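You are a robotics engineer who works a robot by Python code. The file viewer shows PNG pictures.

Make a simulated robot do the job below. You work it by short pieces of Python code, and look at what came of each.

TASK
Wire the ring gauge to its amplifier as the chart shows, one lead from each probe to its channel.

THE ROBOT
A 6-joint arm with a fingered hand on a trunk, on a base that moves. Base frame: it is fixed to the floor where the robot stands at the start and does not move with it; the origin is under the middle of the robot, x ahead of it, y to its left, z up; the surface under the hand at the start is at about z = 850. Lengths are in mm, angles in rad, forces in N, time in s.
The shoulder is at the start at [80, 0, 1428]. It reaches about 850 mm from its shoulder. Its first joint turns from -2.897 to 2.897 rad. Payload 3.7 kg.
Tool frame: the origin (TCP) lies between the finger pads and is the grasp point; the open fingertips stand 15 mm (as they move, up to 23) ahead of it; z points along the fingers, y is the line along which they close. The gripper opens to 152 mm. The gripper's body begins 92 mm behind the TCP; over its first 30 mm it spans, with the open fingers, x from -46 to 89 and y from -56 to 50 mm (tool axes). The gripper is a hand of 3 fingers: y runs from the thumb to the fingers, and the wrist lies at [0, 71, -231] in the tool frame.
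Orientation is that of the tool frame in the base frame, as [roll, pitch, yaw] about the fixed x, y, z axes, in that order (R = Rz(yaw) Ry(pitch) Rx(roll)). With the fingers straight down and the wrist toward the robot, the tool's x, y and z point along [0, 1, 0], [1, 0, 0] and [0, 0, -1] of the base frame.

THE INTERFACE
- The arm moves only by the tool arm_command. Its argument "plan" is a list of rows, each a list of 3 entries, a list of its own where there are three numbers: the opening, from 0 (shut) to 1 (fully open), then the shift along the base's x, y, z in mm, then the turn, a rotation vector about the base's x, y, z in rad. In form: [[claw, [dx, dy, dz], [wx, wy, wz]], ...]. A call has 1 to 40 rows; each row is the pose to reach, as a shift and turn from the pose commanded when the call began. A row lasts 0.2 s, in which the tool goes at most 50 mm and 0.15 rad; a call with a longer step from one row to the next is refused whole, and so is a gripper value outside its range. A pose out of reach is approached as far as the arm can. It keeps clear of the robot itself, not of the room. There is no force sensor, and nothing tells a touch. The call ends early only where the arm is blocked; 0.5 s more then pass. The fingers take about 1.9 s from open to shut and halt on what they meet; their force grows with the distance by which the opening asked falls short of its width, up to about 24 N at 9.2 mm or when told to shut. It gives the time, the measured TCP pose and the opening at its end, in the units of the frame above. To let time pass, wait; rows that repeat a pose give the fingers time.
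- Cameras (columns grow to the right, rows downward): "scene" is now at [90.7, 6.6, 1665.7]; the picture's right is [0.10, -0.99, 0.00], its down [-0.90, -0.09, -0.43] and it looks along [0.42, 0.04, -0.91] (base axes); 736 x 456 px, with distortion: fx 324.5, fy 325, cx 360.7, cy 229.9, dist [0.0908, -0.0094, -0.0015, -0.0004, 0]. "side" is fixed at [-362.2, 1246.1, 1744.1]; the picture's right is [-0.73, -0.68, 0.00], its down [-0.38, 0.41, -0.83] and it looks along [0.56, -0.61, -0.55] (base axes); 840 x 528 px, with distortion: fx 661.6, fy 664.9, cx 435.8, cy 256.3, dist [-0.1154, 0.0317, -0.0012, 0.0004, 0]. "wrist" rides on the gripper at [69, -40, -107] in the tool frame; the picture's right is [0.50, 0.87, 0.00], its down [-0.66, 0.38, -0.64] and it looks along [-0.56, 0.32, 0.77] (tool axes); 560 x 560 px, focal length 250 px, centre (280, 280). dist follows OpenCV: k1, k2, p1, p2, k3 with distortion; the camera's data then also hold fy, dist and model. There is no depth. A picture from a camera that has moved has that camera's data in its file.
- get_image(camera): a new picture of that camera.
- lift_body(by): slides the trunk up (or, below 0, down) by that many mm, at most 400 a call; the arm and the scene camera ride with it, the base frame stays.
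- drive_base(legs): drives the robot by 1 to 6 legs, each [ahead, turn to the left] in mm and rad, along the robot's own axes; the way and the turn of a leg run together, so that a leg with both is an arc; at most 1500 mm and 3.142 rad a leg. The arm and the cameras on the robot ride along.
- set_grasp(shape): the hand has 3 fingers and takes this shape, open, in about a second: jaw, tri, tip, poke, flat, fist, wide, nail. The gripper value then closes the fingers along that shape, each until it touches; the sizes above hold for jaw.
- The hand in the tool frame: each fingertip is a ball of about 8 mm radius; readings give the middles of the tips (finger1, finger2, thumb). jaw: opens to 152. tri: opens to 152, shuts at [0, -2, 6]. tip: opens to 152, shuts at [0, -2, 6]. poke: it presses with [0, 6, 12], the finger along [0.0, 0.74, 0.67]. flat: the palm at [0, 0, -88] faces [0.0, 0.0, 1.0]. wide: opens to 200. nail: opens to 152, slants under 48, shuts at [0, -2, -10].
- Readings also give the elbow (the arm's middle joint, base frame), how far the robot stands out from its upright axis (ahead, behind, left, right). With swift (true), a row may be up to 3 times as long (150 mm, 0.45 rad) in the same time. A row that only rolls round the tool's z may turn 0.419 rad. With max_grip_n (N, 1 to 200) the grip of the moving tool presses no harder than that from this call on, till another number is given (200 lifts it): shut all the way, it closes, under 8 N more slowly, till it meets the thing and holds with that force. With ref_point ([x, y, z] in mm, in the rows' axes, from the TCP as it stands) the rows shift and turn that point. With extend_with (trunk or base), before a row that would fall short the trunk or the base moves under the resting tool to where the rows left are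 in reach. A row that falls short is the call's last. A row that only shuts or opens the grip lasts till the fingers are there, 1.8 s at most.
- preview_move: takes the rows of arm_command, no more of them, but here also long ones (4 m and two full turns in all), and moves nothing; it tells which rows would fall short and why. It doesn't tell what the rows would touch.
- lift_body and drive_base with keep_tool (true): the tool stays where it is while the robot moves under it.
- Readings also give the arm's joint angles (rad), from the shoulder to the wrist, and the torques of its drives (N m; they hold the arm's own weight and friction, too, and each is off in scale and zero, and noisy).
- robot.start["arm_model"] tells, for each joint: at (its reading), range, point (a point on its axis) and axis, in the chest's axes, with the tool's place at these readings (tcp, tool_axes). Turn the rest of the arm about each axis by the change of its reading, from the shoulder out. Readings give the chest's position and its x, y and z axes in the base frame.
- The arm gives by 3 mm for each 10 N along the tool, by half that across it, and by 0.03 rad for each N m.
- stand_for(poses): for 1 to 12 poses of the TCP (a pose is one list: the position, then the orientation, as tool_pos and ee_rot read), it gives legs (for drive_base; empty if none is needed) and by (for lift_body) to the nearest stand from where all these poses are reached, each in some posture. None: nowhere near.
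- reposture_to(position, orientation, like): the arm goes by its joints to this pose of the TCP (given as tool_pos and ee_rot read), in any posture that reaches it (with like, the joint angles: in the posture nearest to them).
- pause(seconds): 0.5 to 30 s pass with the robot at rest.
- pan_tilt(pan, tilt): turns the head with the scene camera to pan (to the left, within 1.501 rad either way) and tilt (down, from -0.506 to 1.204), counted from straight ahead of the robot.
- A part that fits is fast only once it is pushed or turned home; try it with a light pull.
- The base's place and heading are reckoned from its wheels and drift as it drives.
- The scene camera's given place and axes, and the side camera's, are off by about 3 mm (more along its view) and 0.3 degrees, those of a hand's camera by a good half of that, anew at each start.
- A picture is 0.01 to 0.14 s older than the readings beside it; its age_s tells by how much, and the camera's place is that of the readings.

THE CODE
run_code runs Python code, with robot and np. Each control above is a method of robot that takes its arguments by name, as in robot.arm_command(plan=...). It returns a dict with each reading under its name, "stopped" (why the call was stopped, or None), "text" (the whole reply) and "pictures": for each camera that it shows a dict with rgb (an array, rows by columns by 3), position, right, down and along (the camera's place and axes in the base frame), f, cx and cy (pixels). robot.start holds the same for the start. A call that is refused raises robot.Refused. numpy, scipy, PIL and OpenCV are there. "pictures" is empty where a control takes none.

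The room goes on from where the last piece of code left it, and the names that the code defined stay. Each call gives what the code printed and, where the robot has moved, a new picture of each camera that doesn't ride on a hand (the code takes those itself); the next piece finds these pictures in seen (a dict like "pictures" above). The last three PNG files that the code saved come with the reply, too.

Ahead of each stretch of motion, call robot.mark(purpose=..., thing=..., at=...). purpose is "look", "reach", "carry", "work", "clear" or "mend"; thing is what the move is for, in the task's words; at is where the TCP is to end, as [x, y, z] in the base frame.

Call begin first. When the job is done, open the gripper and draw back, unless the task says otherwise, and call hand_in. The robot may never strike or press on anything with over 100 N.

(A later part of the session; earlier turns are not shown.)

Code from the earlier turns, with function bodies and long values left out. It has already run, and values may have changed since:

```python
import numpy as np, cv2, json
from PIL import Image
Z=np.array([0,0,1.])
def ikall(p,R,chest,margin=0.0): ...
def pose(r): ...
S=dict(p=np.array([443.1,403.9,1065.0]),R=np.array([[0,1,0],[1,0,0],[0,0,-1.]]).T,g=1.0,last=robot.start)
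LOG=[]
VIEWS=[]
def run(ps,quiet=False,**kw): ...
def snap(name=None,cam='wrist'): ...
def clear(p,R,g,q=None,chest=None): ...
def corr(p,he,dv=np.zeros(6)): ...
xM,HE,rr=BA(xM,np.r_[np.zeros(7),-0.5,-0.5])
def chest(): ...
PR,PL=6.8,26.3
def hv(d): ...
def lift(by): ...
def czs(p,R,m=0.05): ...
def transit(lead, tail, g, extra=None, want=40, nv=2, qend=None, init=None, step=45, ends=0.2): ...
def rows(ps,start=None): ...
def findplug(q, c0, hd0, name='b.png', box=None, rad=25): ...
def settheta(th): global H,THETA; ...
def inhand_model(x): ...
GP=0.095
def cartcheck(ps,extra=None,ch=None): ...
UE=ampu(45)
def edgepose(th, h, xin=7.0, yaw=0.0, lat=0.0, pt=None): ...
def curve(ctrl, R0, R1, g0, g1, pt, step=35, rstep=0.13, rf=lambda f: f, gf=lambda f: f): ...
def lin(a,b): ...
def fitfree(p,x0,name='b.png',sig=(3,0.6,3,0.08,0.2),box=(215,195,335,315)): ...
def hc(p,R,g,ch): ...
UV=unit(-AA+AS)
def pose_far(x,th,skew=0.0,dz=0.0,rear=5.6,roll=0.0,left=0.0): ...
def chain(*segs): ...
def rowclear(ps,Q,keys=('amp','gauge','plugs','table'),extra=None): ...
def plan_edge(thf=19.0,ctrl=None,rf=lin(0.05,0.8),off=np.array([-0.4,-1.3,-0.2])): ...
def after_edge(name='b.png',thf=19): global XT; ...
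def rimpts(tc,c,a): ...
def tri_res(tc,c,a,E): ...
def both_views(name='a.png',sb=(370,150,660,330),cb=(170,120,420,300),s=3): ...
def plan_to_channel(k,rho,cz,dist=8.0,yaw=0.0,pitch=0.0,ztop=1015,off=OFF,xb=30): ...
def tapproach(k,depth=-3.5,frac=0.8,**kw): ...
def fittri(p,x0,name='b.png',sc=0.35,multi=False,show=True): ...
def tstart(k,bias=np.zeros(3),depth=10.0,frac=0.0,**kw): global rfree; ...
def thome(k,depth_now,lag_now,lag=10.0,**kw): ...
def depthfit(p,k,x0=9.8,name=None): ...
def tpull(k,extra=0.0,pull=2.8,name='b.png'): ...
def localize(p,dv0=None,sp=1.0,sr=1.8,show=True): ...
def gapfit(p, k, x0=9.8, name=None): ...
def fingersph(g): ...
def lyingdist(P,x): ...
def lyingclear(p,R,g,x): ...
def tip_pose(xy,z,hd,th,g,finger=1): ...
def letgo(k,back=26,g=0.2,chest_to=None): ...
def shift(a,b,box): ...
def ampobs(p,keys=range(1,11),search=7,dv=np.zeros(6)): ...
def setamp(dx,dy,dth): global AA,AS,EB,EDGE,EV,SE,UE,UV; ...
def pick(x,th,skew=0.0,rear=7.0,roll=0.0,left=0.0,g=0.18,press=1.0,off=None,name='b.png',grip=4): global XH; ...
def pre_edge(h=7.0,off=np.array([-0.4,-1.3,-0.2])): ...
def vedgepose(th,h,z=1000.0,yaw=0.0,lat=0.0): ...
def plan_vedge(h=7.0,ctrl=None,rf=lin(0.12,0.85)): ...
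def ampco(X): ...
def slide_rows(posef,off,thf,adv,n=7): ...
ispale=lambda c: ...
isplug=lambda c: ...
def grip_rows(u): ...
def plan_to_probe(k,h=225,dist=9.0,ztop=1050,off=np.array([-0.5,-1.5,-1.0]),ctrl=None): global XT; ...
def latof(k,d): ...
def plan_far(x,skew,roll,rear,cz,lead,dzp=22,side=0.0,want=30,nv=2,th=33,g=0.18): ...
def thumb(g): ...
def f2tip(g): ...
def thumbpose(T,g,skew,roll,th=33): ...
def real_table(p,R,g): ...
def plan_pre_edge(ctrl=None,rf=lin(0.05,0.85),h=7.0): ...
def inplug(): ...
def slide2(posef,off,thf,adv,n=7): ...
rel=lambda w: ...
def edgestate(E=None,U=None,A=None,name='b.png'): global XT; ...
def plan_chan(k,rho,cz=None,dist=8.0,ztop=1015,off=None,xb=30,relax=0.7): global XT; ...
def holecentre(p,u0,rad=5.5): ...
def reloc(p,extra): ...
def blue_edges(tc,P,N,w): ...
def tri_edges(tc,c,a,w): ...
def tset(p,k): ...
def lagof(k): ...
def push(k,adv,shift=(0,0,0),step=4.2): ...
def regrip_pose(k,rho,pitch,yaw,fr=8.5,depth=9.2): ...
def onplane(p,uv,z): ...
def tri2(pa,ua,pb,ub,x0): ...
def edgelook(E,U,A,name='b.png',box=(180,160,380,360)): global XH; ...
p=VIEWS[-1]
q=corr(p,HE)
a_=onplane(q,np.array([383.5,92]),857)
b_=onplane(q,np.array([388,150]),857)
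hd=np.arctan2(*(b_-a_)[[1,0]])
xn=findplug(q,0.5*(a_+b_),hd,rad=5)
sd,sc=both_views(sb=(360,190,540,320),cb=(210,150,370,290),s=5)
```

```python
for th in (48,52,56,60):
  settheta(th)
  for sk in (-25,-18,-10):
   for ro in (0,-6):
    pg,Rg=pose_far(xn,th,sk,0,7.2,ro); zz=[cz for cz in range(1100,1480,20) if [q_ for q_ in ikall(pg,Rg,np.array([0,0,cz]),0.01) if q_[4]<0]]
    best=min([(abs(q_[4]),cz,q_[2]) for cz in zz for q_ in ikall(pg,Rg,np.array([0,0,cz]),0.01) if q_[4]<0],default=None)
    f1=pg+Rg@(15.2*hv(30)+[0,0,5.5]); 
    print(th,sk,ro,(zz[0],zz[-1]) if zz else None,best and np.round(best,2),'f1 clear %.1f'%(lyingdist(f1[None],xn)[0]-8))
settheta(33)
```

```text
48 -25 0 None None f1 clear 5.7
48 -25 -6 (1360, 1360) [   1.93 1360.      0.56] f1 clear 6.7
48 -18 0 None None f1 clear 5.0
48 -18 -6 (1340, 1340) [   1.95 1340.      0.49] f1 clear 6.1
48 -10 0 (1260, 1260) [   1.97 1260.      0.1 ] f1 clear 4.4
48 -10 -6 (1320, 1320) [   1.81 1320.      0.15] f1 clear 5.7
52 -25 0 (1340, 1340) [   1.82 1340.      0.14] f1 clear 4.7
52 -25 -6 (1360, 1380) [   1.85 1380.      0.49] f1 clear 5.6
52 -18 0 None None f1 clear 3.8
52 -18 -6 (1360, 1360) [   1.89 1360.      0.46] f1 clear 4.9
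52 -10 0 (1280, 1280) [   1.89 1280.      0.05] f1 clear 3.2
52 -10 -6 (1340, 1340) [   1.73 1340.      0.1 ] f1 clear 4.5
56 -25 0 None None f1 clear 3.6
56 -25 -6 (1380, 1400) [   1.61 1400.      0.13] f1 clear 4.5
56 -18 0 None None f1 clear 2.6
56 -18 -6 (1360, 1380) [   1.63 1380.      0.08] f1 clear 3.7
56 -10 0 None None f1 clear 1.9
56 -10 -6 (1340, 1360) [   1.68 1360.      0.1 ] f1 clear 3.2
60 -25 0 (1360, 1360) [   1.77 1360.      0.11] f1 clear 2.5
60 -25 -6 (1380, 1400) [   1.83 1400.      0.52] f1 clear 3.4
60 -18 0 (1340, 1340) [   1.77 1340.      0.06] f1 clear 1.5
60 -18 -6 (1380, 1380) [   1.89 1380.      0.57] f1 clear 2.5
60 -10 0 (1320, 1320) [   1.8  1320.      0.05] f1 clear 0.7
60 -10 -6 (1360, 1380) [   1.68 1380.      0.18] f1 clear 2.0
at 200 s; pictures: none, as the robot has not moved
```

```python
for th in (58,62,66,70,75):
  settheta(th)
  for sk in (-25,-15):
   for ro in (0,-4,-8):
    pg,Rg=pose_far(xn,th,sk,0,9,ro); ok=[(cz,q_) for cz in range(1100,1480,10) for q_ in ikall(pg,Rg,np.array([0,0,cz]),0.01) if q_[4]<0]
    f1=pg+Rg@(15.2*hv(30)+[0,0,5.5]); x_al=np.r_[xn[:2],xn[2]]; pa,Ra=pose_far(xn,th,-10,0,9,ro); f1a=pa+Ra@(15.2*hv(30)+[0,0,5.5])
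    print(th,sk,ro,(ok[0][0],ok[-1][0]) if ok else None,np.round(ok[len(ok)//2][1],2) if ok else '','f1 clear %.1f aligned %.1f'%(lyingdist(f1[None],xn)[0]-8,lyingdist(f1a[None],xn)[0]-8))
settheta(33)
print('map: reachable hand headings, th 38, chest 1460')
settheta(38)
for x_,y_ in ((300,60),(350,60),(400,60),(450,60),(300,140),(400,120),(450,120),(500,60)):
    hs=[h for h in range(-180,180,15) if [q_ for q_ in ikall(*pose_far(np.array([x_,y_,np.radians(h)]),38,0,0,7.2,0),chest(),0.02) if q_[4]<0.3]]
    print(x_,y_,hs)
```

```text
58 -25 0 (1350, 1350) [-0.04  0.9   0.48  0.08 -1.99 -0.8 ] f1 clear 3.2 aligned 1.8
58 -25 -4 (1370, 1390) [-0.03  0.88  0.38  0.08 -1.8  -0.82] f1 clear 3.8 aligned 2.6
58 -25 -8 (1380, 1420) [-0.03  0.78  0.54  0.08 -1.78 -0.82] f1 clear 4.5 aligned 3.5
58 -15 0 (1330, 1330) [-0.06  1.1   0.11 -0.01 -1.82 -0.95] f1 clear 2.1 aligned 1.8
58 -15 -4 (1350, 1360) [-0.05  0.9   0.47 -0.   -1.91 -0.97] f1 clear 2.9 aligned 2.6
58 -15 -8 (1360, 1400) [-0.04  0.84  0.5   0.01 -1.81 -0.98] f1 clear 3.7 aligned 3.5
62 -25 0 (1360, 1360) [-0.06  0.9   0.46  0.03 -1.96 -0.75] f1 clear 2.3 aligned 0.8
62 -25 -4 (1380, 1400) [-0.06  0.89  0.35  0.04 -1.77 -0.76] f1 clear 2.9 aligned 1.7
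62 -25 -8 (1380, 1430) [-0.06  0.74  0.63  0.04 -1.83 -0.76] f1 clear 3.5 aligned 2.5
62 -15 0 (1340, 1340) [-0.09  0.95  0.43 -0.06 -1.98 -0.91] f1 clear 1.2 aligned 0.8
62 -15 -4 (1360, 1380) [-0.08  0.92  0.37 -0.05 -1.81 -0.91] f1 clear 1.9 aligned 1.7
62 -15 -8 (1370, 1410) [-0.07  0.81  0.54 -0.03 -1.81 -0.93] f1 clear 2.7 aligned 2.5
66 -25 0 (1370, 1370) [-0.09  1.07  0.07 -0.01 -1.72 -0.7 ] f1 clear 1.5 aligned 0.0
66 -25 -4 (1380, 1400) [-0.09  0.8   0.59 -0.01 -1.92 -0.71] f1 clear 2.1 aligned 0.8
66 -25 -8 (1390, 1430) [-0.09  0.72  0.69 -0.01 -1.87 -0.71] f1 clear 2.7 aligned 1.5
66 -15 0 (1350, 1350) [-0.12  0.93  0.46 -0.1  -1.97 -0.87] f1 clear 0.4 aligned 0.0
66 -15 -4 (1370, 1390) [-0.11  0.89  0.4  -0.09 -1.81 -0.86] f1 clear 1.1 aligned 0.8
66 -15 -8 (1380, 1420) [-0.1   0.76  0.65 -0.08 -1.86 -0.88] f1 clear 1.8 aligned 1.5
70 -25 0 (1370, 1370) [-0.12  0.9   0.47 -0.06 -1.96 -0.66] f1 clear 0.7 aligned -0.6
70 -25 -4 (1390, 1410) [-0.12  0.87  0.39 -0.05 -1.77 -0.65] f1 clear 1.3 aligned 0.0
70 -25 -8 (1390, 1440) [-0.12  0.73  0.65 -0.05 -1.83 -0.65] f1 clear 1.8 aligned 0.7
70 -15 0 (1360, 1360) [-0.15  0.92  0.45 -0.15 -1.95 -0.82] f1 clear -0.3 aligned -0.6
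70 -15 -4 (1380, 1400) [-0.14  0.89  0.38 -0.13 -1.78 -0.8 ] f1 clear 0.3 aligned 0.0
70 -15 -8 (1380, 1430) [-0.13  0.75  0.65 -0.12 -1.84 -0.82] f1 clear 0.9 aligned 0.7
75 -25 0 (1370, 1380) [-0.16  0.95  0.33 -0.11 -1.87 -0.59] f1 clear -0.1 aligned -1.1
75 -25 -4 (1390, 1410) [-0.16  0.81  0.57 -0.11 -1.9  -0.59] f1 clear 0.4 aligned -0.6
75 -25 -8 (1400, 1440) [-0.16  0.72  0.68 -0.11 -1.85 -0.58] f1 clear 0.9 aligned -0.1
75 -15 0 (1370, 1370) [-0.18  0.91  0.44 -0.2  -1.92 -0.75] f1 clear -1.0 aligned -1.1
75 -15 -4 (1380, 1410) [-0.18  0.83  0.52 -0.19 -1.85 -0.75] f1 clear -0.5 aligned -0.6
75 -15 -8 (1390, 1440) [-0.17  0.74  0.64 -0.18 -1.81 -0.75] f1 clear 0.1 aligned -0.1
map: reachable hand headings, th 38, chest 1460
300 60 [-180, -165, -150, -135, -120, -105, -90, -30, -15, 0, 15, 30, 45, 150, 165]
350 60 [-150, -135, -120, -105, -90, -60, -45, -30, -15, 0, 15, 30, 45, 60, 120, 135]
400 60 [-120, -105, -60, -45, -30, -15, 0, 15, 30, 45, 60, 75, 90, 105]
450 60 [-105, -60, -45, -30, -15, 0, 15, 30, 45, 60, 75]
300 140 [-180, -165, -150, -135, -120, -105, -90, -75, -30, -15, 0, 15, 30, 45, 60, 75, 150, 165]
400 120 [-105, -90, -60, -45, -30, -15, 0, 15, 30, 45, 60, 75, 90, 105]
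450 120 [-90, -60, -45, -30, -15, 0, 15, 30, 45, 60, 75, 90]
500 60 [-90, -60, -45, -30, -15, 0, 15, 30, 45, 60]
at 200 s; pictures: none, as the robot has not moved
```

```python
settheta(58); pp,Rp=pose_far(xn,58,-22,18,8,-5); cz=1390; dz=chest()[2]-cz; off=np.array([-3,-2.4,-1.2])
print(czs(pp,Rp,0.01),hc(pp,Rp,0.18,cz)); print(czs(*pose_far(xn,58,-22,0,8,-5),0.01))
ps=curve([S['p'],S['p']+UV*30,pp-off+Z*(dz+15)+[0,-10,0],pp-off+Z*dz],S['R'],Rp,GP,0.19,np.zeros(3),step=30,rstep=0.14,rf=lin(0.05,1.0))
Q=cartcheck(ps); rowclear(ps,Q,('amp','plugs')); print(np.round(Q[:,[2,4]],2).tolist())
print(robot.preview_move(plan=rows(ps))['text'].split('\n')[0])
```

```text
(1390, 1410) ({'table': np.float64(15.157647516816269), 'amp': np.float64(26.08185708679946), 'gauge': np.float64(66.02325236752414), 'chart': np.float64(355.403651425464), 'wall': np.float64(290.66620070316077), 'basket': np.float64(256.32758019132956), 'plugs': np.float64(48.510319513020676)}, array([-0.03,  0.81,  0.61,  0.06, -1.94, -0.86]))
(1370, 1390)
rows 17 min clearance {'amp': (11, 9), 'plugs': (47, 16)}
  path (579, 94, 1000) (572, 90, 998) (566, 88, 994) (560, 88, 989) (556, 90, 983) (552, 92, 976) (550, 96, 970) (548, 100, 963) (548, 102, 959)
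  q range [-0.12  0.26  0.56 -0.26 -1.96 -2.55] [-0.04  0.84  1.66  0.11 -1.01 -0.85]
   amp [12, 14, 15, 16, 16, 14, 12, 11, 11, 11, 12, 13, 14, 16, 18, 21, 22]
   plugs [70, 71, 72, 72, 72, 71, 70, 68, 67, 65, 64, 63, 61, 57, 53, 49, 47]
[[1.65, -1.01], [1.66, -1.1], [1.65, -1.19], [1.64, -1.29], [1.61, -1.39], [1.57, -1.48], [1.52, -1.57], [1.47, -1.65], [1.4, -1.72], [1.33, -1.79], [1.24, -1.85], [1.15, -1.89], [1.05, -1.93], [0.94, -1.95], [0.81, -1.96], [0.65, -1.94], [0.56, -1.92]]
every row is in reach
at 200 s; pictures: scene, side
```

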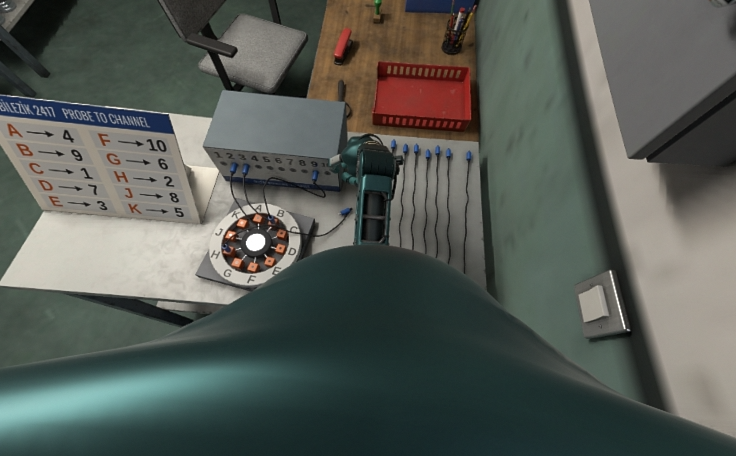

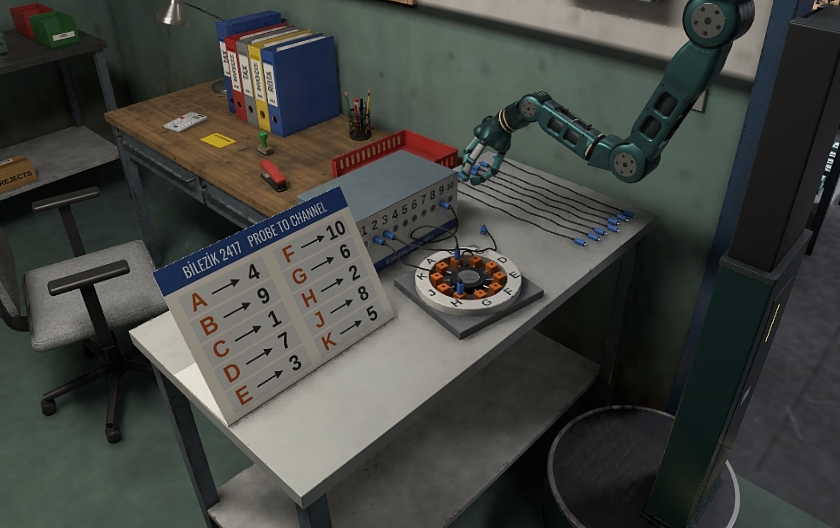

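```python
p=snap(); q=corr(p,HE); xn=findplug(q,xn,xn[2],rad=16); print(p['r']['clock'])
p=snap(); q=corr(p,HE); xn=findplug(q,xn,xn[2],rad=6)
```

```text
plug [532.41  91.07] hd 123.3 (86, 19) 0.103 | free fit [532.41  90.91 857.64] [122.71  -4.75] sd z 1.1
199.0
  plug [532.4   91.08] hd 123.3 (87, 18) 0.114 | free fit [532.45  90.83 857.7 ] [122.76  -4.07] sd z 1.1
at 200 s; pictures: b.png
```

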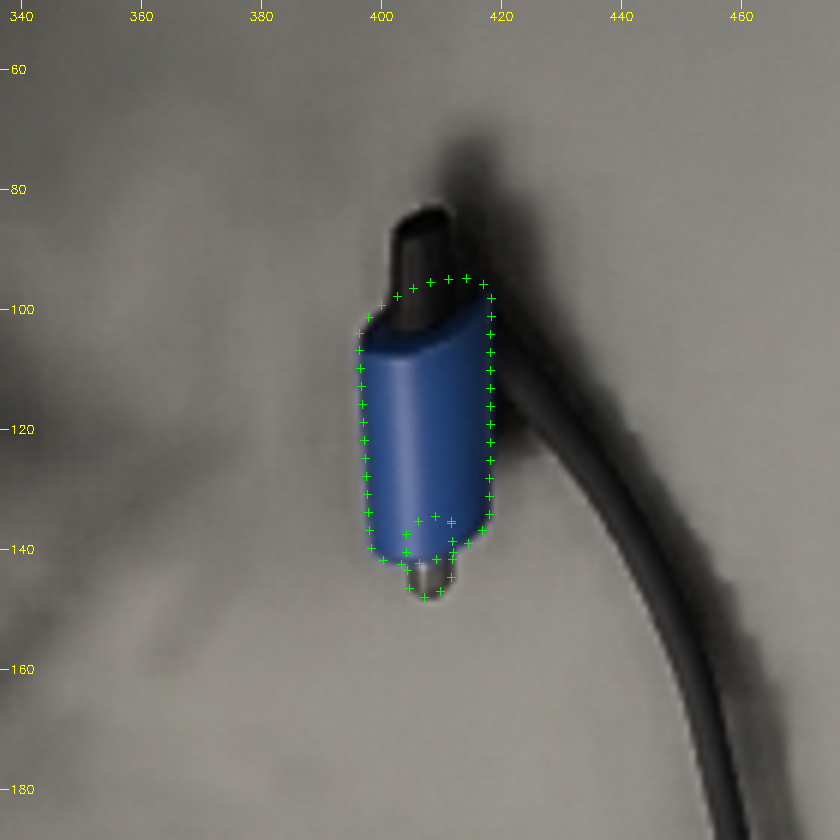

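```python
settheta(58); pp,Rp=pose_far(xn,58,-22,14,8,-5); z1=czs(pp,Rp,0.01); z0=czs(*pose_far(xn,58,-22,-1,8,-5),0.01); print(z1,z0)
cz=z0[1]-4; dz=chest()[2]-cz
ps=curve([S['p'],S['p']+UV*30,pp-off+Z*(dz+15)+[0,-10,0],pp-off+Z*dz],S['R'],Rp,GP,0.19,np.zeros(3),step=30,rstep=0.145,rf=lin(0.05,1.0))
Q=cartcheck(ps); print(np.round(Q[-3:],2),cz)
robot.mark(purpose='mend',thing='dropped near plug of lead E-3: pick it up again',at=pose_far(xn,58,-22,0,8,-5)[0].tolist())
run(ps); lift(-dz)
p=snap(); xn=findplug(corr(p,HE),xn,xn[2],rad=14)
```

```text
(1400, 1420) (1380, 1410)
rows 17 min clearance {'table': (66, 16), 'amp': (13, 0), 'plugs': (56, 16)}
  path (578, 94, 1000) (571, 89, 996) (563, 86, 989) (555, 85, 981) (549, 85, 971) (543, 86, 961) (539, 88, 952) (536, 91, 944) (536, 94, 939)
  q range [-0.11  0.25  0.59 -0.26 -1.93 -2.55] [-0.02  0.79  1.66  0.11 -1.01 -0.87]
[[-0.05  0.69  0.83 -0.04 -1.93 -1.01]
 [-0.03  0.75  0.67  0.02 -1.92 -0.91]
 [-0.02  0.79  0.59  0.05 -1.9  -0.87]] 1406
t 203.7 tcp [533.5  91.  937.6] err [-2.88 -3.32 -2.09] rot mrad [ 0.77  0.1  -0.64] gap 28.5 q [-0.02  0.77  0.6   0.05 -1.9  -0.87] chest 1460.1 stopped None
lift 204.9 [533.8, 90.9, 884.4] err [-2.58 -3.42 -1.19] [-0.7, -0.1, 1405.8] None
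  plug [532.04  91.14] hd 123.2 (61, 16) 0.162 | free fit [532.44  91.09 856.55] [120.95  -4.05] sd z 1.0
at 205 s; pictures: scene, side, b.png
```

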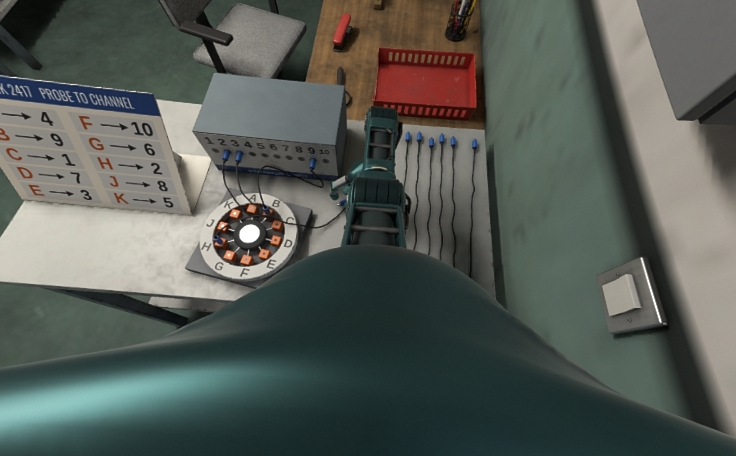

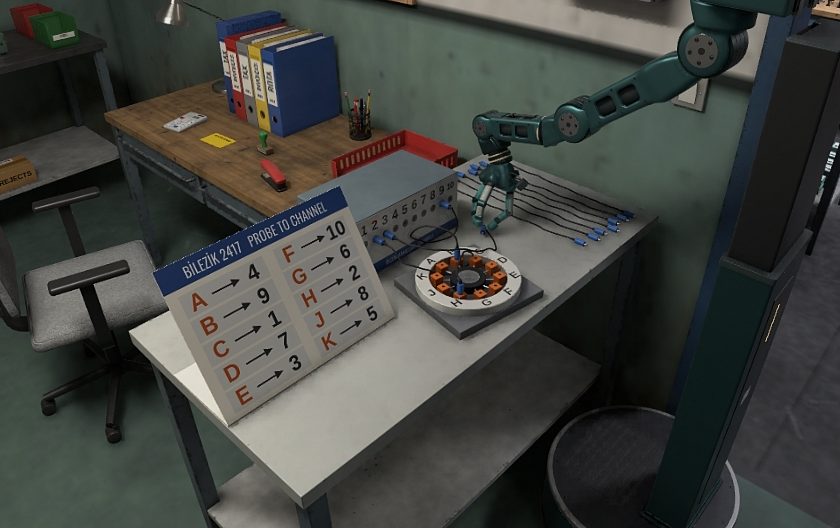

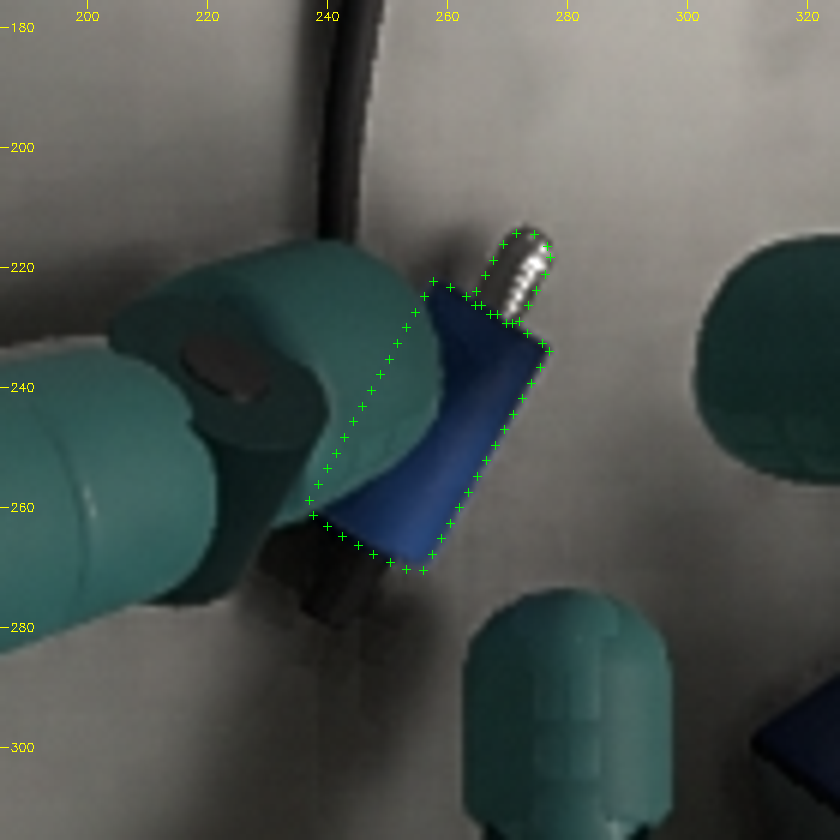

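```python
XH=pick(xn,58,skew=-22,rear=8.2,roll=-4.5,grip=4,press=1.3); print(inplug())
```

```text
{'table': np.float64(-2.8)} off [-1.87 -2.67 -0.5 ]
t 206.8 tcp [531.   92.2 869.1] err [-3.86 -2.63 -0.36] rot mrad [0.52 1.49 4.3 ] gap 21.8 q [-0.02  0.85  0.39  0.04 -1.77 -0.88] chest 1406.1 stopped None
[[11.8, 6.5, 3.9], [-15.8, 8.3, 5.3], [0.6, -15.0, 4.0]]
  plug [ 6.84  1.84 -2.34] [15.12 -0.56] (53, 13) 0.146 | at tip plane: t -13.7 s -1.0 from rear 2.4 tilt to z 58.7
(np.float64(6.8579856452848045), np.float64(2.2742816361326486))
at 207 s; pictures: scene, side, b.png
```

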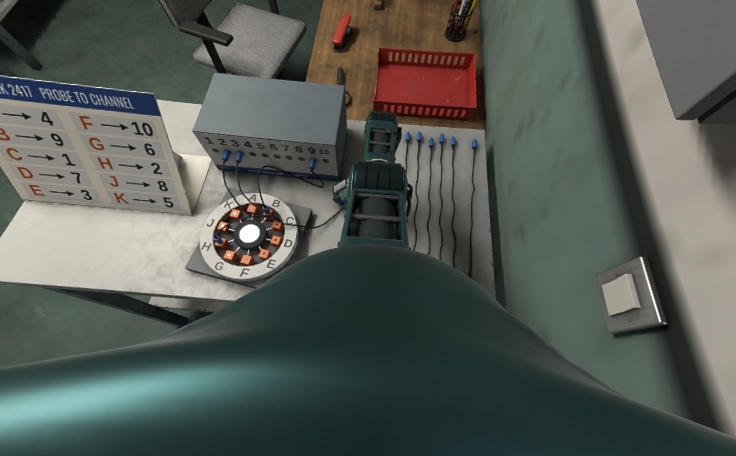

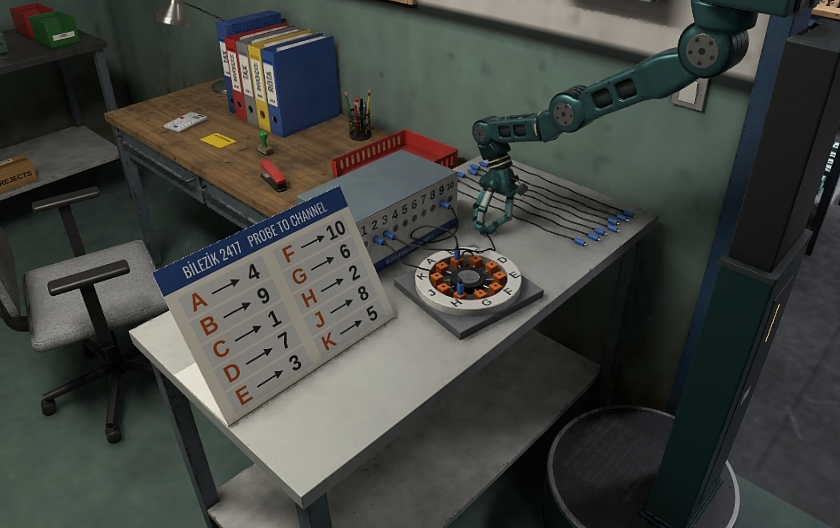

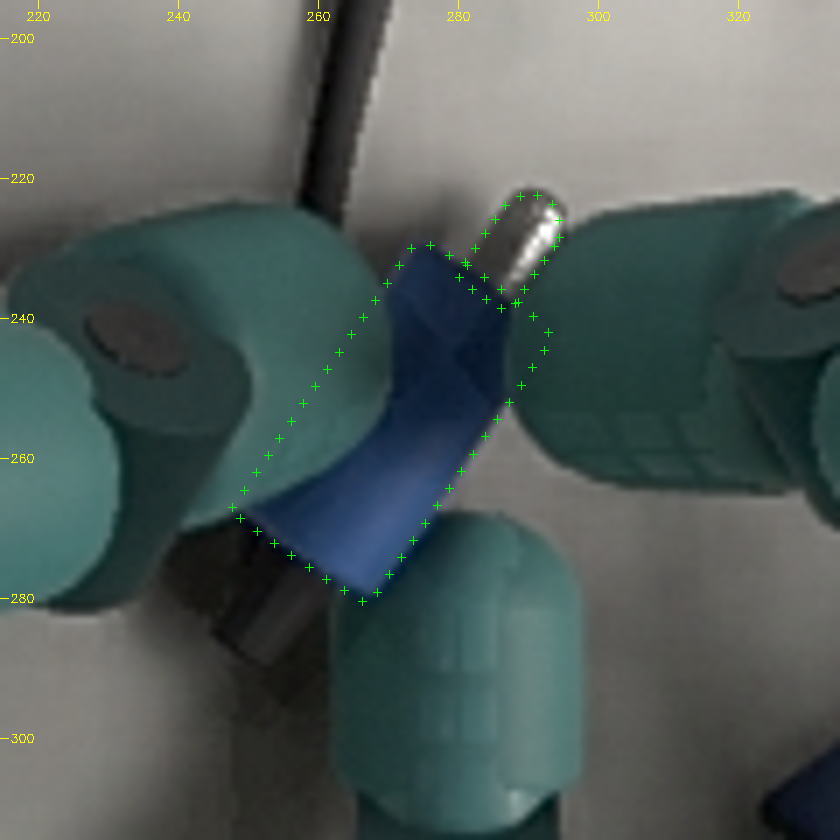

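```python
EOFF=np.array([-3.0,-3.0,-1.8])
def pre_edge(h=7.0,off=None,lat=-1.0):
    al,up=inplug(); th0=THETA+np.degrees(XH[4]); rear=PL/2-al
    pe,Re=edgepose(th0,6.8+up+h,xin=rear+3.5,yaw=XH[3],lat=lat); return pe-(EOFF if off is None else off),Re
def joint_w(p_,R_):
    c,a=inhand_model(XH)[:2]; return p_+R_@(c-a*21.5)
ps=plan_pre_edge(ctrl=lambda a,b:[a+[0,-2,60],np.array([560,65,1010.]),b+UE*28],rf=lin(0.12,0.9))
Bw=np.array([450,282,925.]); print([int(np.linalg.norm(joint_w(p_,R_)-Bw)+147) for p_,R_,_ in ps])
Q=cartcheck(ps); print(np.round(Q[:,[2,4,5]],2).tolist())
```

```text
no ik at row 1 [539.06  91.4  909.93]
no ik at row 2 [542.39  89.77 922.63]
no ik at row 3 [546.25  88.05 935.22]
no ik at row 4 [550.59  86.33 947.56]
no ik at row 5 [555.35  84.72 959.49]
no ik at row 6 [560.48  83.29 970.87]
no ik at row 7 [565.89  82.1  981.59]
no ik at row 8 [571.51  81.21 991.53]
no ik at row 9 [ 577.24   80.68 1000.59]
no ik at row 10 [ 583.     80.54 1008.68]
no ik at row 11 [ 588.67   80.81 1015.72]
no ik at row 12 [ 594.14   81.5  1021.63]
joint step 13 1.7102974852463997
rows 19 min clearance {'table': (20, 0), 'amp': (11, 18), 'gauge': (70, 0), 'plugs': (59, 2)}
  path (535, 93, 890) (542, 89, 922) (550, 86, 947) (560, 83, 970) (571, 81, 991) (582, 80, 1008) (594, 81, 1021) (604, 84, 1029) (611, 88, 1033) (617, 99, 1027)
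  q range [-0.02  0.44  0.61  0.05 -1.96 -0.87] [ 0.23  0.78  1.43  1.34 -1.53  1.3 ]
   amp [39, 42, 42, 39, 33, 28, 24, 21, 18, 17, 19, 22, 19, 17, 17, 18, 18, 18, 11]
[378, 378, 379, 380, 382, 384, 387, 389, 392, 395, 397, 399, 401, 402, 403, 402, 402, 400, 394]
no ik at row 1 [539.06  91.4  909.93]
no ik at row 2 [542.39  89.77 922.63]
no ik at row 3 [546.25  88.05 935.22]
no ik at row 4 [550.59  86.33 947.56]
no ik at row 5 [555.35  84.72 959.49]
no ik at row 6 [560.48  83.29 970.87]
no ik at row 7 [565.89  82.1  981.59]
no ik at row 8 [571.51  81.21 991.53]
no ik at row 9 [ 577.24   80.68 1000.59]
no ik at row 10 [ 583.     80.54 1008.68]
no ik at row 11 [ 588.67   80.81 1015.72]
no ik at row 12 [ 594.14   81.5  1021.63]
joint step 13 1.7102974852463997
rows 19 min clearance {'table': (20, 0), 'amp': (11, 18), 'gauge': (70, 0), 'plugs': (59, 2)}
  path (535, 93, 890) (542, 89, 922) (550, 86, 947) (560, 83, 970) (571, 81, 991) (582, 80, 1008) (594, 81, 1021) (604, 84, 1029) (611, 88, 1033) (617, 99, 1027)
  q range [-0.02  0.44  0.61  0.05 -1.96 -0.87] [ 0.23  0.78  1.43  1.34 -1.53  1.3 ]
[[0.61, -1.93, -0.87], [0.61, -1.93, -0.87], [0.61, -1.93, -0.87], [0.61, -1.93, -0.87], [0.61, -1.93, -0.87], [0.61, -1.93, -0.87], [0.61, -1.93, -0.87], [0.61, -1.93, -0.87], [0.61, -1.93, -0.87], [0.61, -1.93, -0.87], [0.61, -1.93, -0.87], [0.61, -1.93, -0.87], [0.61, -1.93, -0.87], [1.17, -1.96, 0.84], [1.24, -1.87, 0.96], [1.3, -1.78, 1.08], [1.37, -1.68, 1.19], [1.43, -1.57, 1.29], [1.43, -1.53, 1.3]]
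at 207 s; pictures: none, as the robot has not moved
```

```python
robot.mark(purpose='carry',thing='near plug of lead E-3 to the amplifier edge, to seat it in the fingers',at=pre_edge()[0].tolist())
lift(1465-chest()[2])
p=snap(); XH=fitfree(p,XH,sig=(2,0.5,1.5,0.1,0.2)); print(S['last']['fingertips'],np.round(inplug(),1))
ps=plan_pre_edge(ctrl=lambda a,b:[a+[-5,-10,25],np.array([555,65,1000.]),b+UE*28],rf=lin(0.0,0.75))
print([int(np.linalg.norm(joint_w(p_,R_)-Bw)+147) for p_,R_,_ in ps])
```

```text
lift 208.1 [533.1, 93.0, 926.5] err [-1.76 -1.83 -1.86] [0.8, 0.6, 1465.4] None
  plug [ 6.84  1.85 -2.34] [15.12 -0.56] (0, 0) nan | at tip plane: t -13.7 s -1.0 from rear 2.4 tilt to z 58.7
[[11.4, 6.2, 4.3], [-11.2, 6.8, 5.7], [0.0, -14.0, 4.6]] [6.9 2.3]
no ik at row 0 [535.04  93.79 930.98]
no ik at row 1 [535.86  91.75 936.2 ]
no ik at row 2 [537.3   89.62 941.91]
no ik at row 3 [539.35  87.45 948.04]
no ik at row 4 [541.97  85.32 954.49]
joint step 5 0.41954352144236656
no ik at row 8 [557.34  78.33 981.74]
no ik at row 9 [562.14  77.21 988.48]
no ik at row 10 [567.19  76.41 995.01]
joint step 11 0.5724843923573446
rows 19 min clearance {'table': (60, 0), 'amp': (11, 18), 'plugs': (60, 0)}
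  path (535, 93, 930) (537, 89, 941) (541, 85, 954) (548, 81, 968) (557, 78, 981) (567, 76, 995) (577, 75, 1007) (588, 76, 1017) (598, 79, 1025) (617, 99, 1027)
  q range [-0.02  0.41  0.15  0.04 -2.   -0.88] [ 0.25  0.94  1.26  1.34 -1.47  1.11]
   amp [42, 46, 47, 43, 40, 37, 34, 31, 30, 28, 27, 27, 28, 25, 20, 18, 17, 19, 11]
[373, 374, 375, 377, 378, 380, 382, 384, 385, 387, 389, 390, 392, 394, 395, 396, 397, 400, 394]
at 208 s; pictures: scene, side, b.png
```

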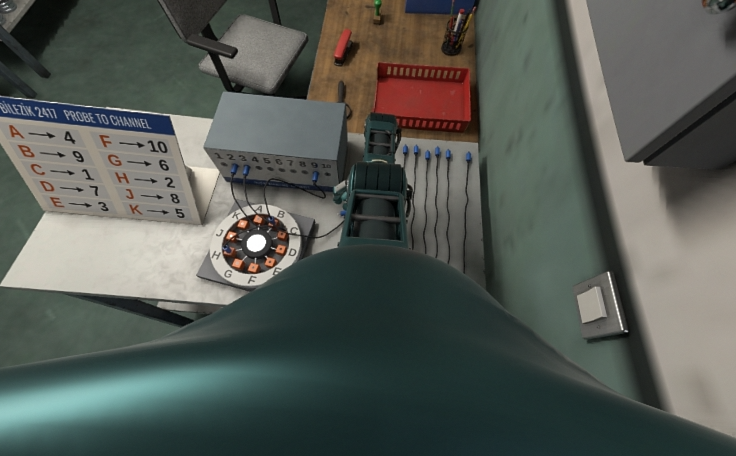

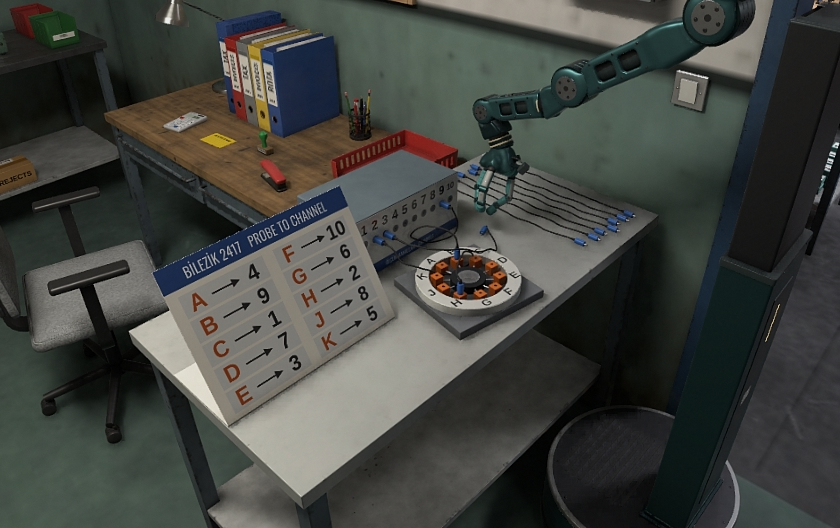

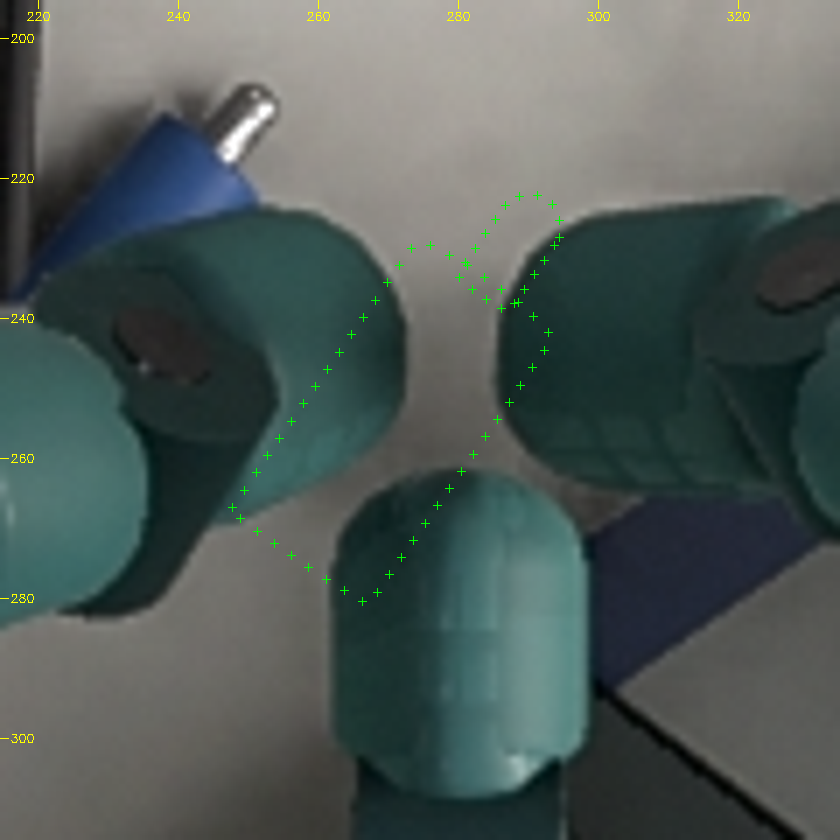

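```python
p=snap(); q=corr(p,HE); print('before',xn); pg_,Rg_=pose(LOG[-2]); c,a=inhand_model(XH)[:2]; print('in pinch',pg_+Rg_@c,np.degrees(np.arctan2(*(Rg_@a)[[1,0]])))
xx=findplug(q,xn,xn[2],rad=10)
for i,r in enumerate(LOG):
    p_,R_=pose(r); F=np.array(r['fingertips'])
    if p_[2]<880 and r['finger_gap']<25:
        W=p_+F@R_.T; nx=np.array(LOG[i+1]['fingertips']) if i+1<len(LOG) else F
        print(i,r['clock'],p_.round(),'th %.0f'%np.degrees(np.arcsin(-R_[2,2])),'r',np.hypot(F[:,0],F[:,1]).round(1),'z f2,thumb',W[1:,2].round(1),'| next r',np.hypot(nx[:,0],nx[:,1]).round(1),pose(LOG[i+1])[0].round() if i+1<len(LOG) else '')
```

```text
before [532.04  91.14   2.15]
in pinch [529.79  93.42 857.38] 116.52085506856203
  plug [530.4   92.21] hd 109.4 (45, 0) 0.132 | free fit [531.18  93.   854.55] [109.8    1.15] sd z 1.9
6 9.5 [305.  98. 872.] th 35 r [ 6.3 14.1 15.2] z f2,thumb [862.3 861.7] | next r [ 2.9 11.6 10.6] [304.  99. 890.]
11 13.9 [301.  98. 872.] th 35 r [17.5 17.  17.9] z f2,thumb [861.  861.4] | next r [ 6.3 12.7 15.7] [300.  97. 869.]
12 14.8 [300.  97. 869.] th 35 r [ 6.3 12.7 15.7] z f2,thumb [861.7 859.9] | next r [ 1.6 10.  11.3] [300.  96. 886.]
17 19.9 [298. 101. 869.] th 35 r [14.4 16.4 16.1] z f2,thumb [859.1 859.2] | next r [12.9 15.2 15.8] [297. 102. 885.]
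38 52.9 [659.  57. 870.] th 26 r [12.7 14.9 15.8] z f2,thumb [861.2 861. ] | next r [12.7 15.2 15.8] [652.  57. 887.]
47 68.4 [550. 156. 870.] th 35 r [10.9 16.6 16. ] z f2,thumb [860.1 860.4] | next r [14.3 16.1 16. ] [ 609.   96. 1029.]
61 87.8 [756.  12. 870.] th 33 r [13.  16.9 16. ] z f2,thumb [859.1 859.7] | next r [10.1 13.5 16. ] [760.  12. 869.]
62 90.4 [760.  12. 869.] th 33 r [10.1 13.5 16. ] z f2,thumb [861.2 858.7] | next r [ 8.5 13.5 16. ] [761.  11. 987.]
79 126.0 [362.  49. 869.] th 38 r [12.8 15.7 16. ] z f2,thumb [861.2 860.3] | next r [13.1 15.2 16. ] [582.  96. 996.]
94 154.6 [778.  66. 870.] th 32 r [13.6 14.8 15.7] z f2,thumb [861.1 861.4] | next r [13.1 15.7 15.4] [ 779.   66. 1091.]
119 194.4 [352. 135. 870.] th 33 r [13.5 16.6 17. ] z f2,thumb [860.3 859.9] | next r [16.8 14.5 16.6] [ 581.   96. 1000.]
123 206.8 [531.  92. 869.] th 58 r [13.5 17.8 15. ] z f2,thumb [860.7 861. ] | next r [13.  13.1 14. ] [533.  93. 926.]
at 208 s; pictures: b.png
```

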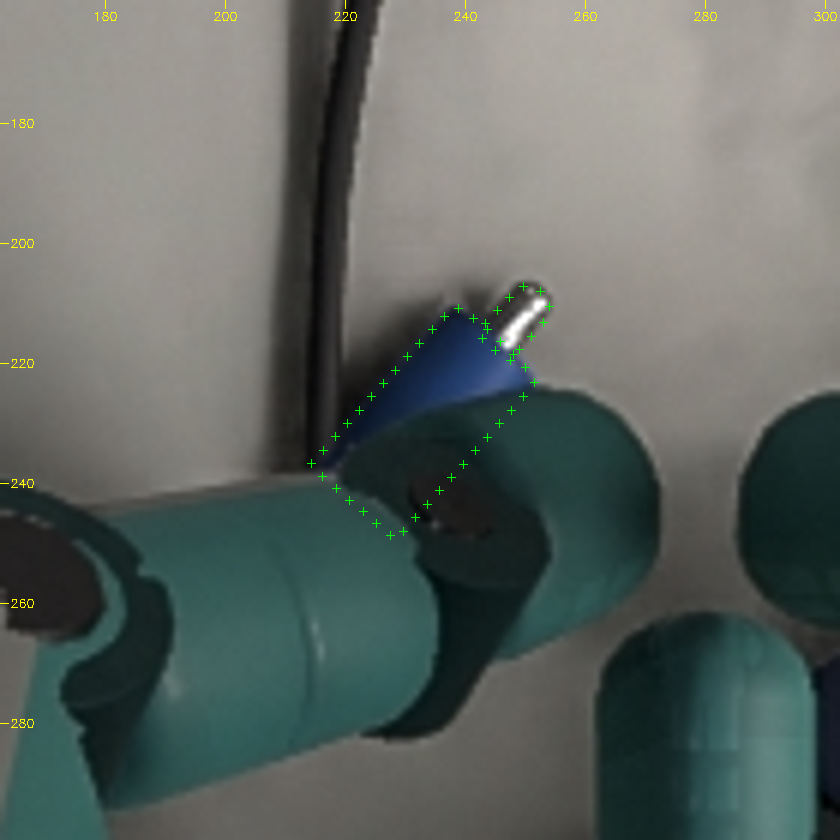

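```python
xn=xx
for th in (33,38,42):
  settheta(th)
  for sk in (-24,-18,-12):
   for ro in (0,-3):
    pg,Rg=pose_far(xn,th,sk,-1,8,ro); ok=[(cz,q_) for cz in range(1100,1480,10) for q_ in ikall(pg,Rg,np.array([0,0,cz]),0.01) if q_[4]<0]
    print(th,sk,ro,(ok[0][0],ok[-1][0]) if ok else None,np.round(ok[len(ok)//2][1],2) if ok else '',{k:round(float(v),1) for k,v in clear(pg,Rg,0.18).items() if v<30})
```

```text
33 -24 0 (1350, 1350) [ 0.18  0.79  0.48  0.46 -1.95 -0.91] {'table': -4.2}
33 -24 -3 (1350, 1370) [ 0.18  0.79  0.42  0.44 -1.85 -0.97] {'table': -4.5}
33 -18 0 (1330, 1330) [ 0.16  0.96  0.19  0.38 -1.87 -1.04] {'table': -4.2}
33 -18 -3 (1340, 1340) [ 0.16  0.82  0.48  0.4  -1.96 -1.01] {'table': -4.5}
33 -12 0 (1300, 1300) [ 0.14  1.03  0.17  0.33 -1.94 -1.1 ] {'table': -4.2}
33 -12 -3 (1320, 1320) [ 0.15  0.99  0.18  0.33 -1.88 -1.14] {'table': -4.5}
38 -24 0 (1360, 1370) [ 0.15  0.81  0.41  0.39 -1.88 -0.88] {'table': -4.0}
38 -24 -3 (1370, 1390) [ 0.15  0.81  0.36  0.39 -1.77 -0.93] {'table': -4.3}
38 -18 0 None  {'table': -4.0}
38 -18 -3 (1350, 1360) [ 0.14  0.81  0.48  0.34 -1.92 -0.96] {'table': -4.3}
38 -12 0 (1320, 1320) [ 0.11  1.04  0.11  0.27 -1.86 -1.07] {'table': -4.0}
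38 -12 -3 (1340, 1340) [ 0.12  1.02  0.09  0.27 -1.78 -1.1 ] {'table': -4.3}
42 -24 0 (1370, 1380) [ 0.12  0.8   0.44  0.35 -1.87 -0.83] {'table': -3.9}
42 -24 -3 (1370, 1400) [ 0.12  0.73  0.57  0.35 -1.87 -0.83] {'table': -4.2}
42 -18 0 (1360, 1360) [ 0.11  0.99  0.09  0.29 -1.75 -0.96] {'table': -3.9}
42 -18 -3 (1360, 1380) [ 0.11  0.84  0.38  0.29 -1.83 -0.94] {'table': -4.2}
42 -12 0 None  {'table': -3.9}
42 -12 -3 (1350, 1350) [ 0.1   0.84  0.49  0.25 -1.97 -1.  ] {'table': -4.2}
at 208 s; pictures: none, as the robot has not moved
```

```python
settheta(40); pp,Rp=pose_far(xn,40,-23,12,8.5,-2.5); z1=czs(pp,Rp,0.005); z0=czs(*pose_far(xn,40,-23,-1,8.5,-2.5),0.01); print(z1,z0)
cz=z0[1]; dz=chest()[2]-cz; off=np.array([-2.5,-2.8,-1.0])
qe=[q_ for q_ in ikall(pp-off,Rp,np.array([0,0,cz]),0.0) if q_[4]<0][0]; print(qe)
ps=transit([],[(pp-off+Z*dz,Rp)],0.19,nv=0,qend=qe)
Q=cartcheck(ps); print(np.round(Q,2),cz)
```

```text
(1380, 1400) (1370, 1390)
[ 0.13  0.75  0.55  0.37 -1.9  -0.86]
rows 4 min clearance {'table': (59, 0), 'amp': (43, 3), 'plugs': (60, 1)}
  path (531, 92, 930) (533, 93, 952)
  q range [ 0.01  0.75  0.42  0.1  -1.9  -0.88] [ 0.13  0.83  0.55  0.37 -1.79 -0.86]
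   every row is in reach
rows 4 min clearance {'table': (59, 0), 'amp': (43, 3), 'plugs': (60, 1)}
  path (531, 92, 930) (533, 93, 952)
  q range [ 0.01  0.75  0.41  0.1  -1.9  -0.88] [ 0.13  0.83  0.55  0.37 -1.79 -0.86]
[[ 0.01  0.83  0.41  0.1  -1.79 -0.88]
 [ 0.06  0.8   0.47  0.21 -1.83 -0.87]
 [ 0.1   0.77  0.52  0.32 -1.88 -0.86]
 [ 0.13  0.75  0.55  0.37 -1.9  -0.86]] 1390
at 208 s; pictures: scene, side
```

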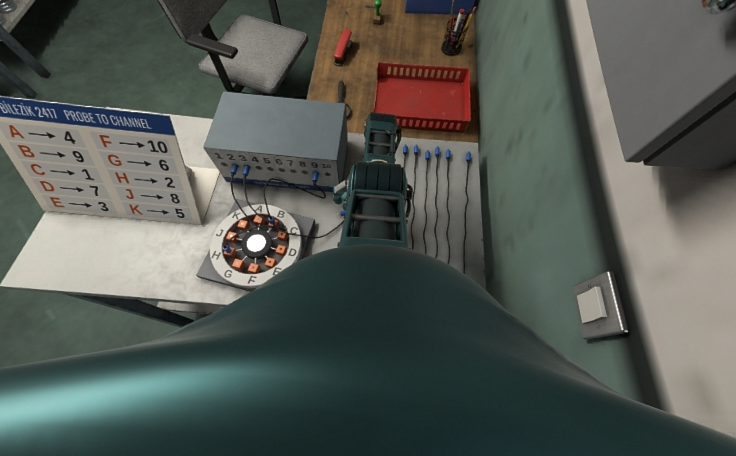

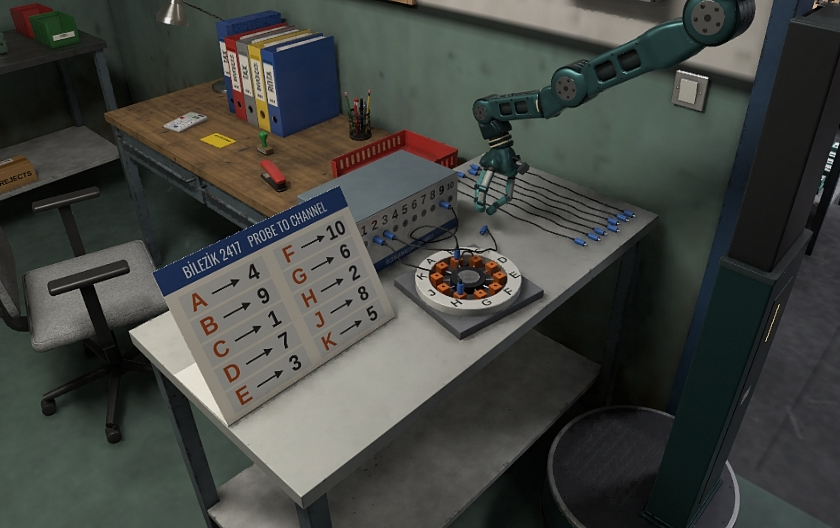

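```python
robot.mark(purpose='mend',thing='near plug of lead E-3 stayed on the table: pinch it again',at=pose_far(xn,40,-23,0,8.5,-2.5)[0].tolist())
run(ps); lift(-dz-2)
p=snap(); xn=findplug(corr(p,HE),xn,xn[2],rad=8)
pg,Rg=pose_far(xn,40,-23,-1,8.8,-2.5); print([np.round(q_,2) for q_ in ikall(pg-off,Rg,chest(),0.0)])
for h in (-10,-20,-30,-40,-50):
    x_=xn+[h*0.5,0,np.radians(h)]; pg,Rg=pose_far(x_,38,-23,-1,8.8,0); print(h,[np.round(q_,2) for q_ in ikall(pg-off,Rg,chest(),0.0) if q_[4]<0])
```

```text
t 209.5 tcp [532.6  89.4 957.8] err [-1.53 -3.53 -1.56] rot mrad [-2.87  0.68 -1.19] gap 27.8 q [ 0.13  0.75  0.56  0.37 -1.91 -0.86] chest 1465.4 stopped None
lift 211.0 [532.9, 89.4, 880.8] err [-1.23 -3.53 -1.16] [-0.0, -0.0, 1388.0] None
  plug [529.82  93.09] hd 110.5 (59, 18) 0.151 | free fit [531.94  94.9  853.81] [113.73   3.88] sd z 0.7
[]
-10 [array([ 0.16,  0.65,  0.68,  0.48, -1.92, -0.72])]
-20 [array([ 0.18,  0.48,  0.99,  0.59, -1.96, -0.5 ])]
-30 [array([ 0.18,  0.35,  1.21,  0.68, -1.93, -0.3 ])]
-40 [array([ 0.18,  0.23,  1.38,  0.73, -1.86, -0.11])]
-50 [array([ 0.15,  0.13,  1.53,  0.76, -1.75,  0.06])]
at 211 s; pictures: scene, side, b.png
```

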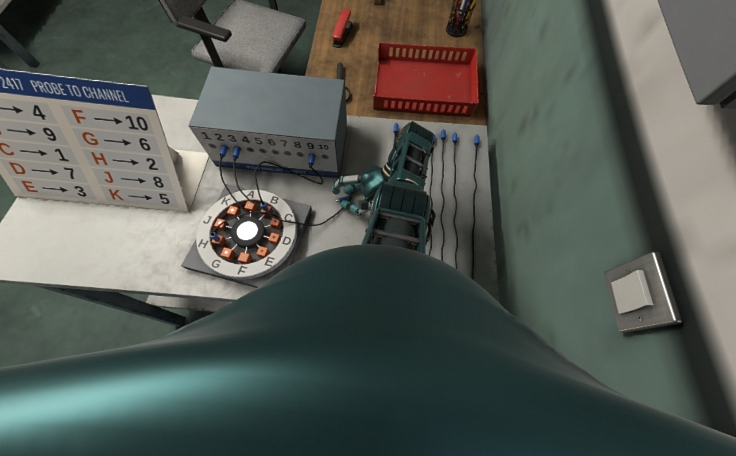

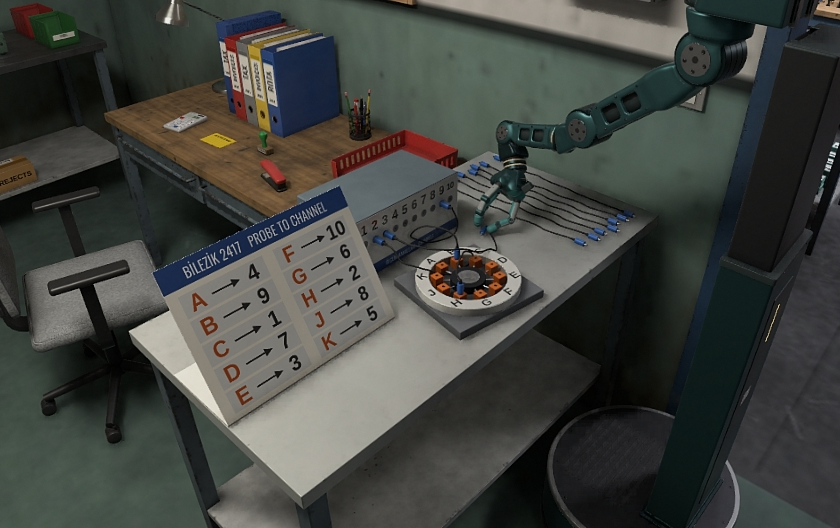

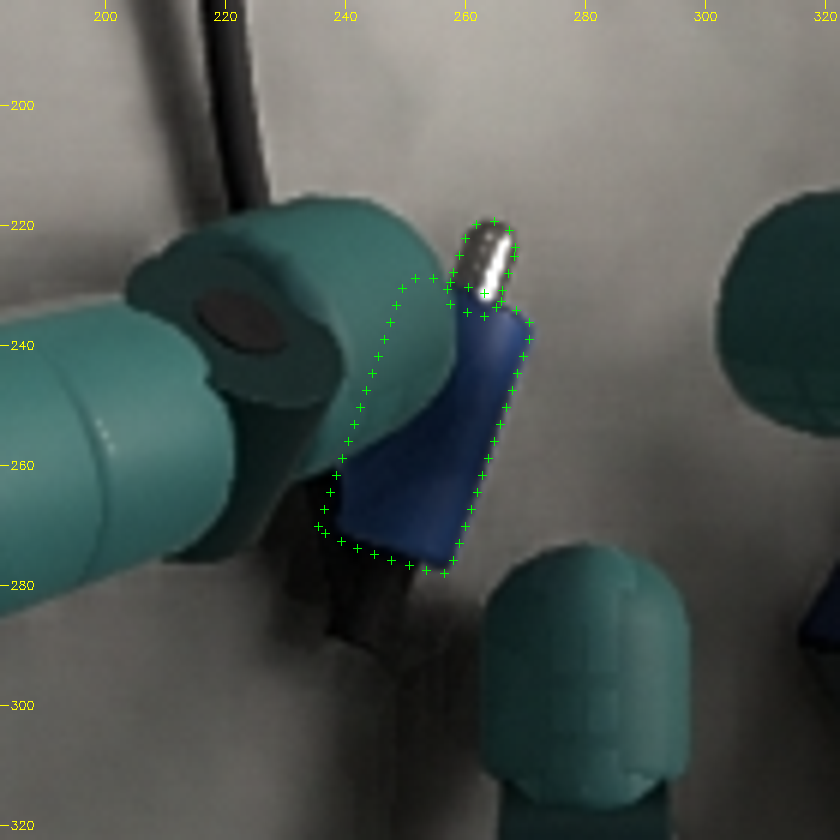

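```python
for sk in (-25,-26,-27,-28):
    pg,Rg=pose_far(xn,40,sk,-1,9.6,-2); print(sk,[np.round(q_,2) for q_ in ikall(pg-off,Rg,chest(),0.01)])
XH=pick(xn,40,skew=-27,rear=9.6,roll=-2,grip=4,press=1.0); print(inplug())
```

```text
-25 [array([ 0.13,  0.8 ,  0.41,  0.37, -1.81, -0.87]), array([ 0.13,  0.95,  0.06,  0.36, -1.63, -0.94])]
-26 [array([ 0.13,  0.76,  0.48,  0.39, -1.84, -0.84])]
-27 [array([ 0.13,  0.74,  0.53,  0.4 , -1.86, -0.82])]
-28 [array([ 0.13,  0.72,  0.58,  0.41, -1.88, -0.8 ])]
{'table': np.float64(-3.2)} off [-1.07 -2.63 -0.46]
t 213.0 tcp [528.9  92.3 872.3] err [-3.13 -2.4   2.02] rot mrad [ 5.34  6.63 -0.04] gap 20.6 q [ 0.14  0.72  0.56  0.4  -1.89 -0.82] chest 1388.1 stopped None
[[12.2, 6.7, 3.8], [-15.0, 7.9, 5.3], [0.0, -15.3, 4.4]]
  plug [ 1.72  0.22 -3.72] [19.9  -6.49] (64, 14) 0.147 | at tip plane: t -13.7 s -1.4 from rear 8.4 tilt to z 38.0
(np.float64(2.1306320162124655), np.float64(3.505892460441836))
at 213 s; pictures: scene, side, b.png
```

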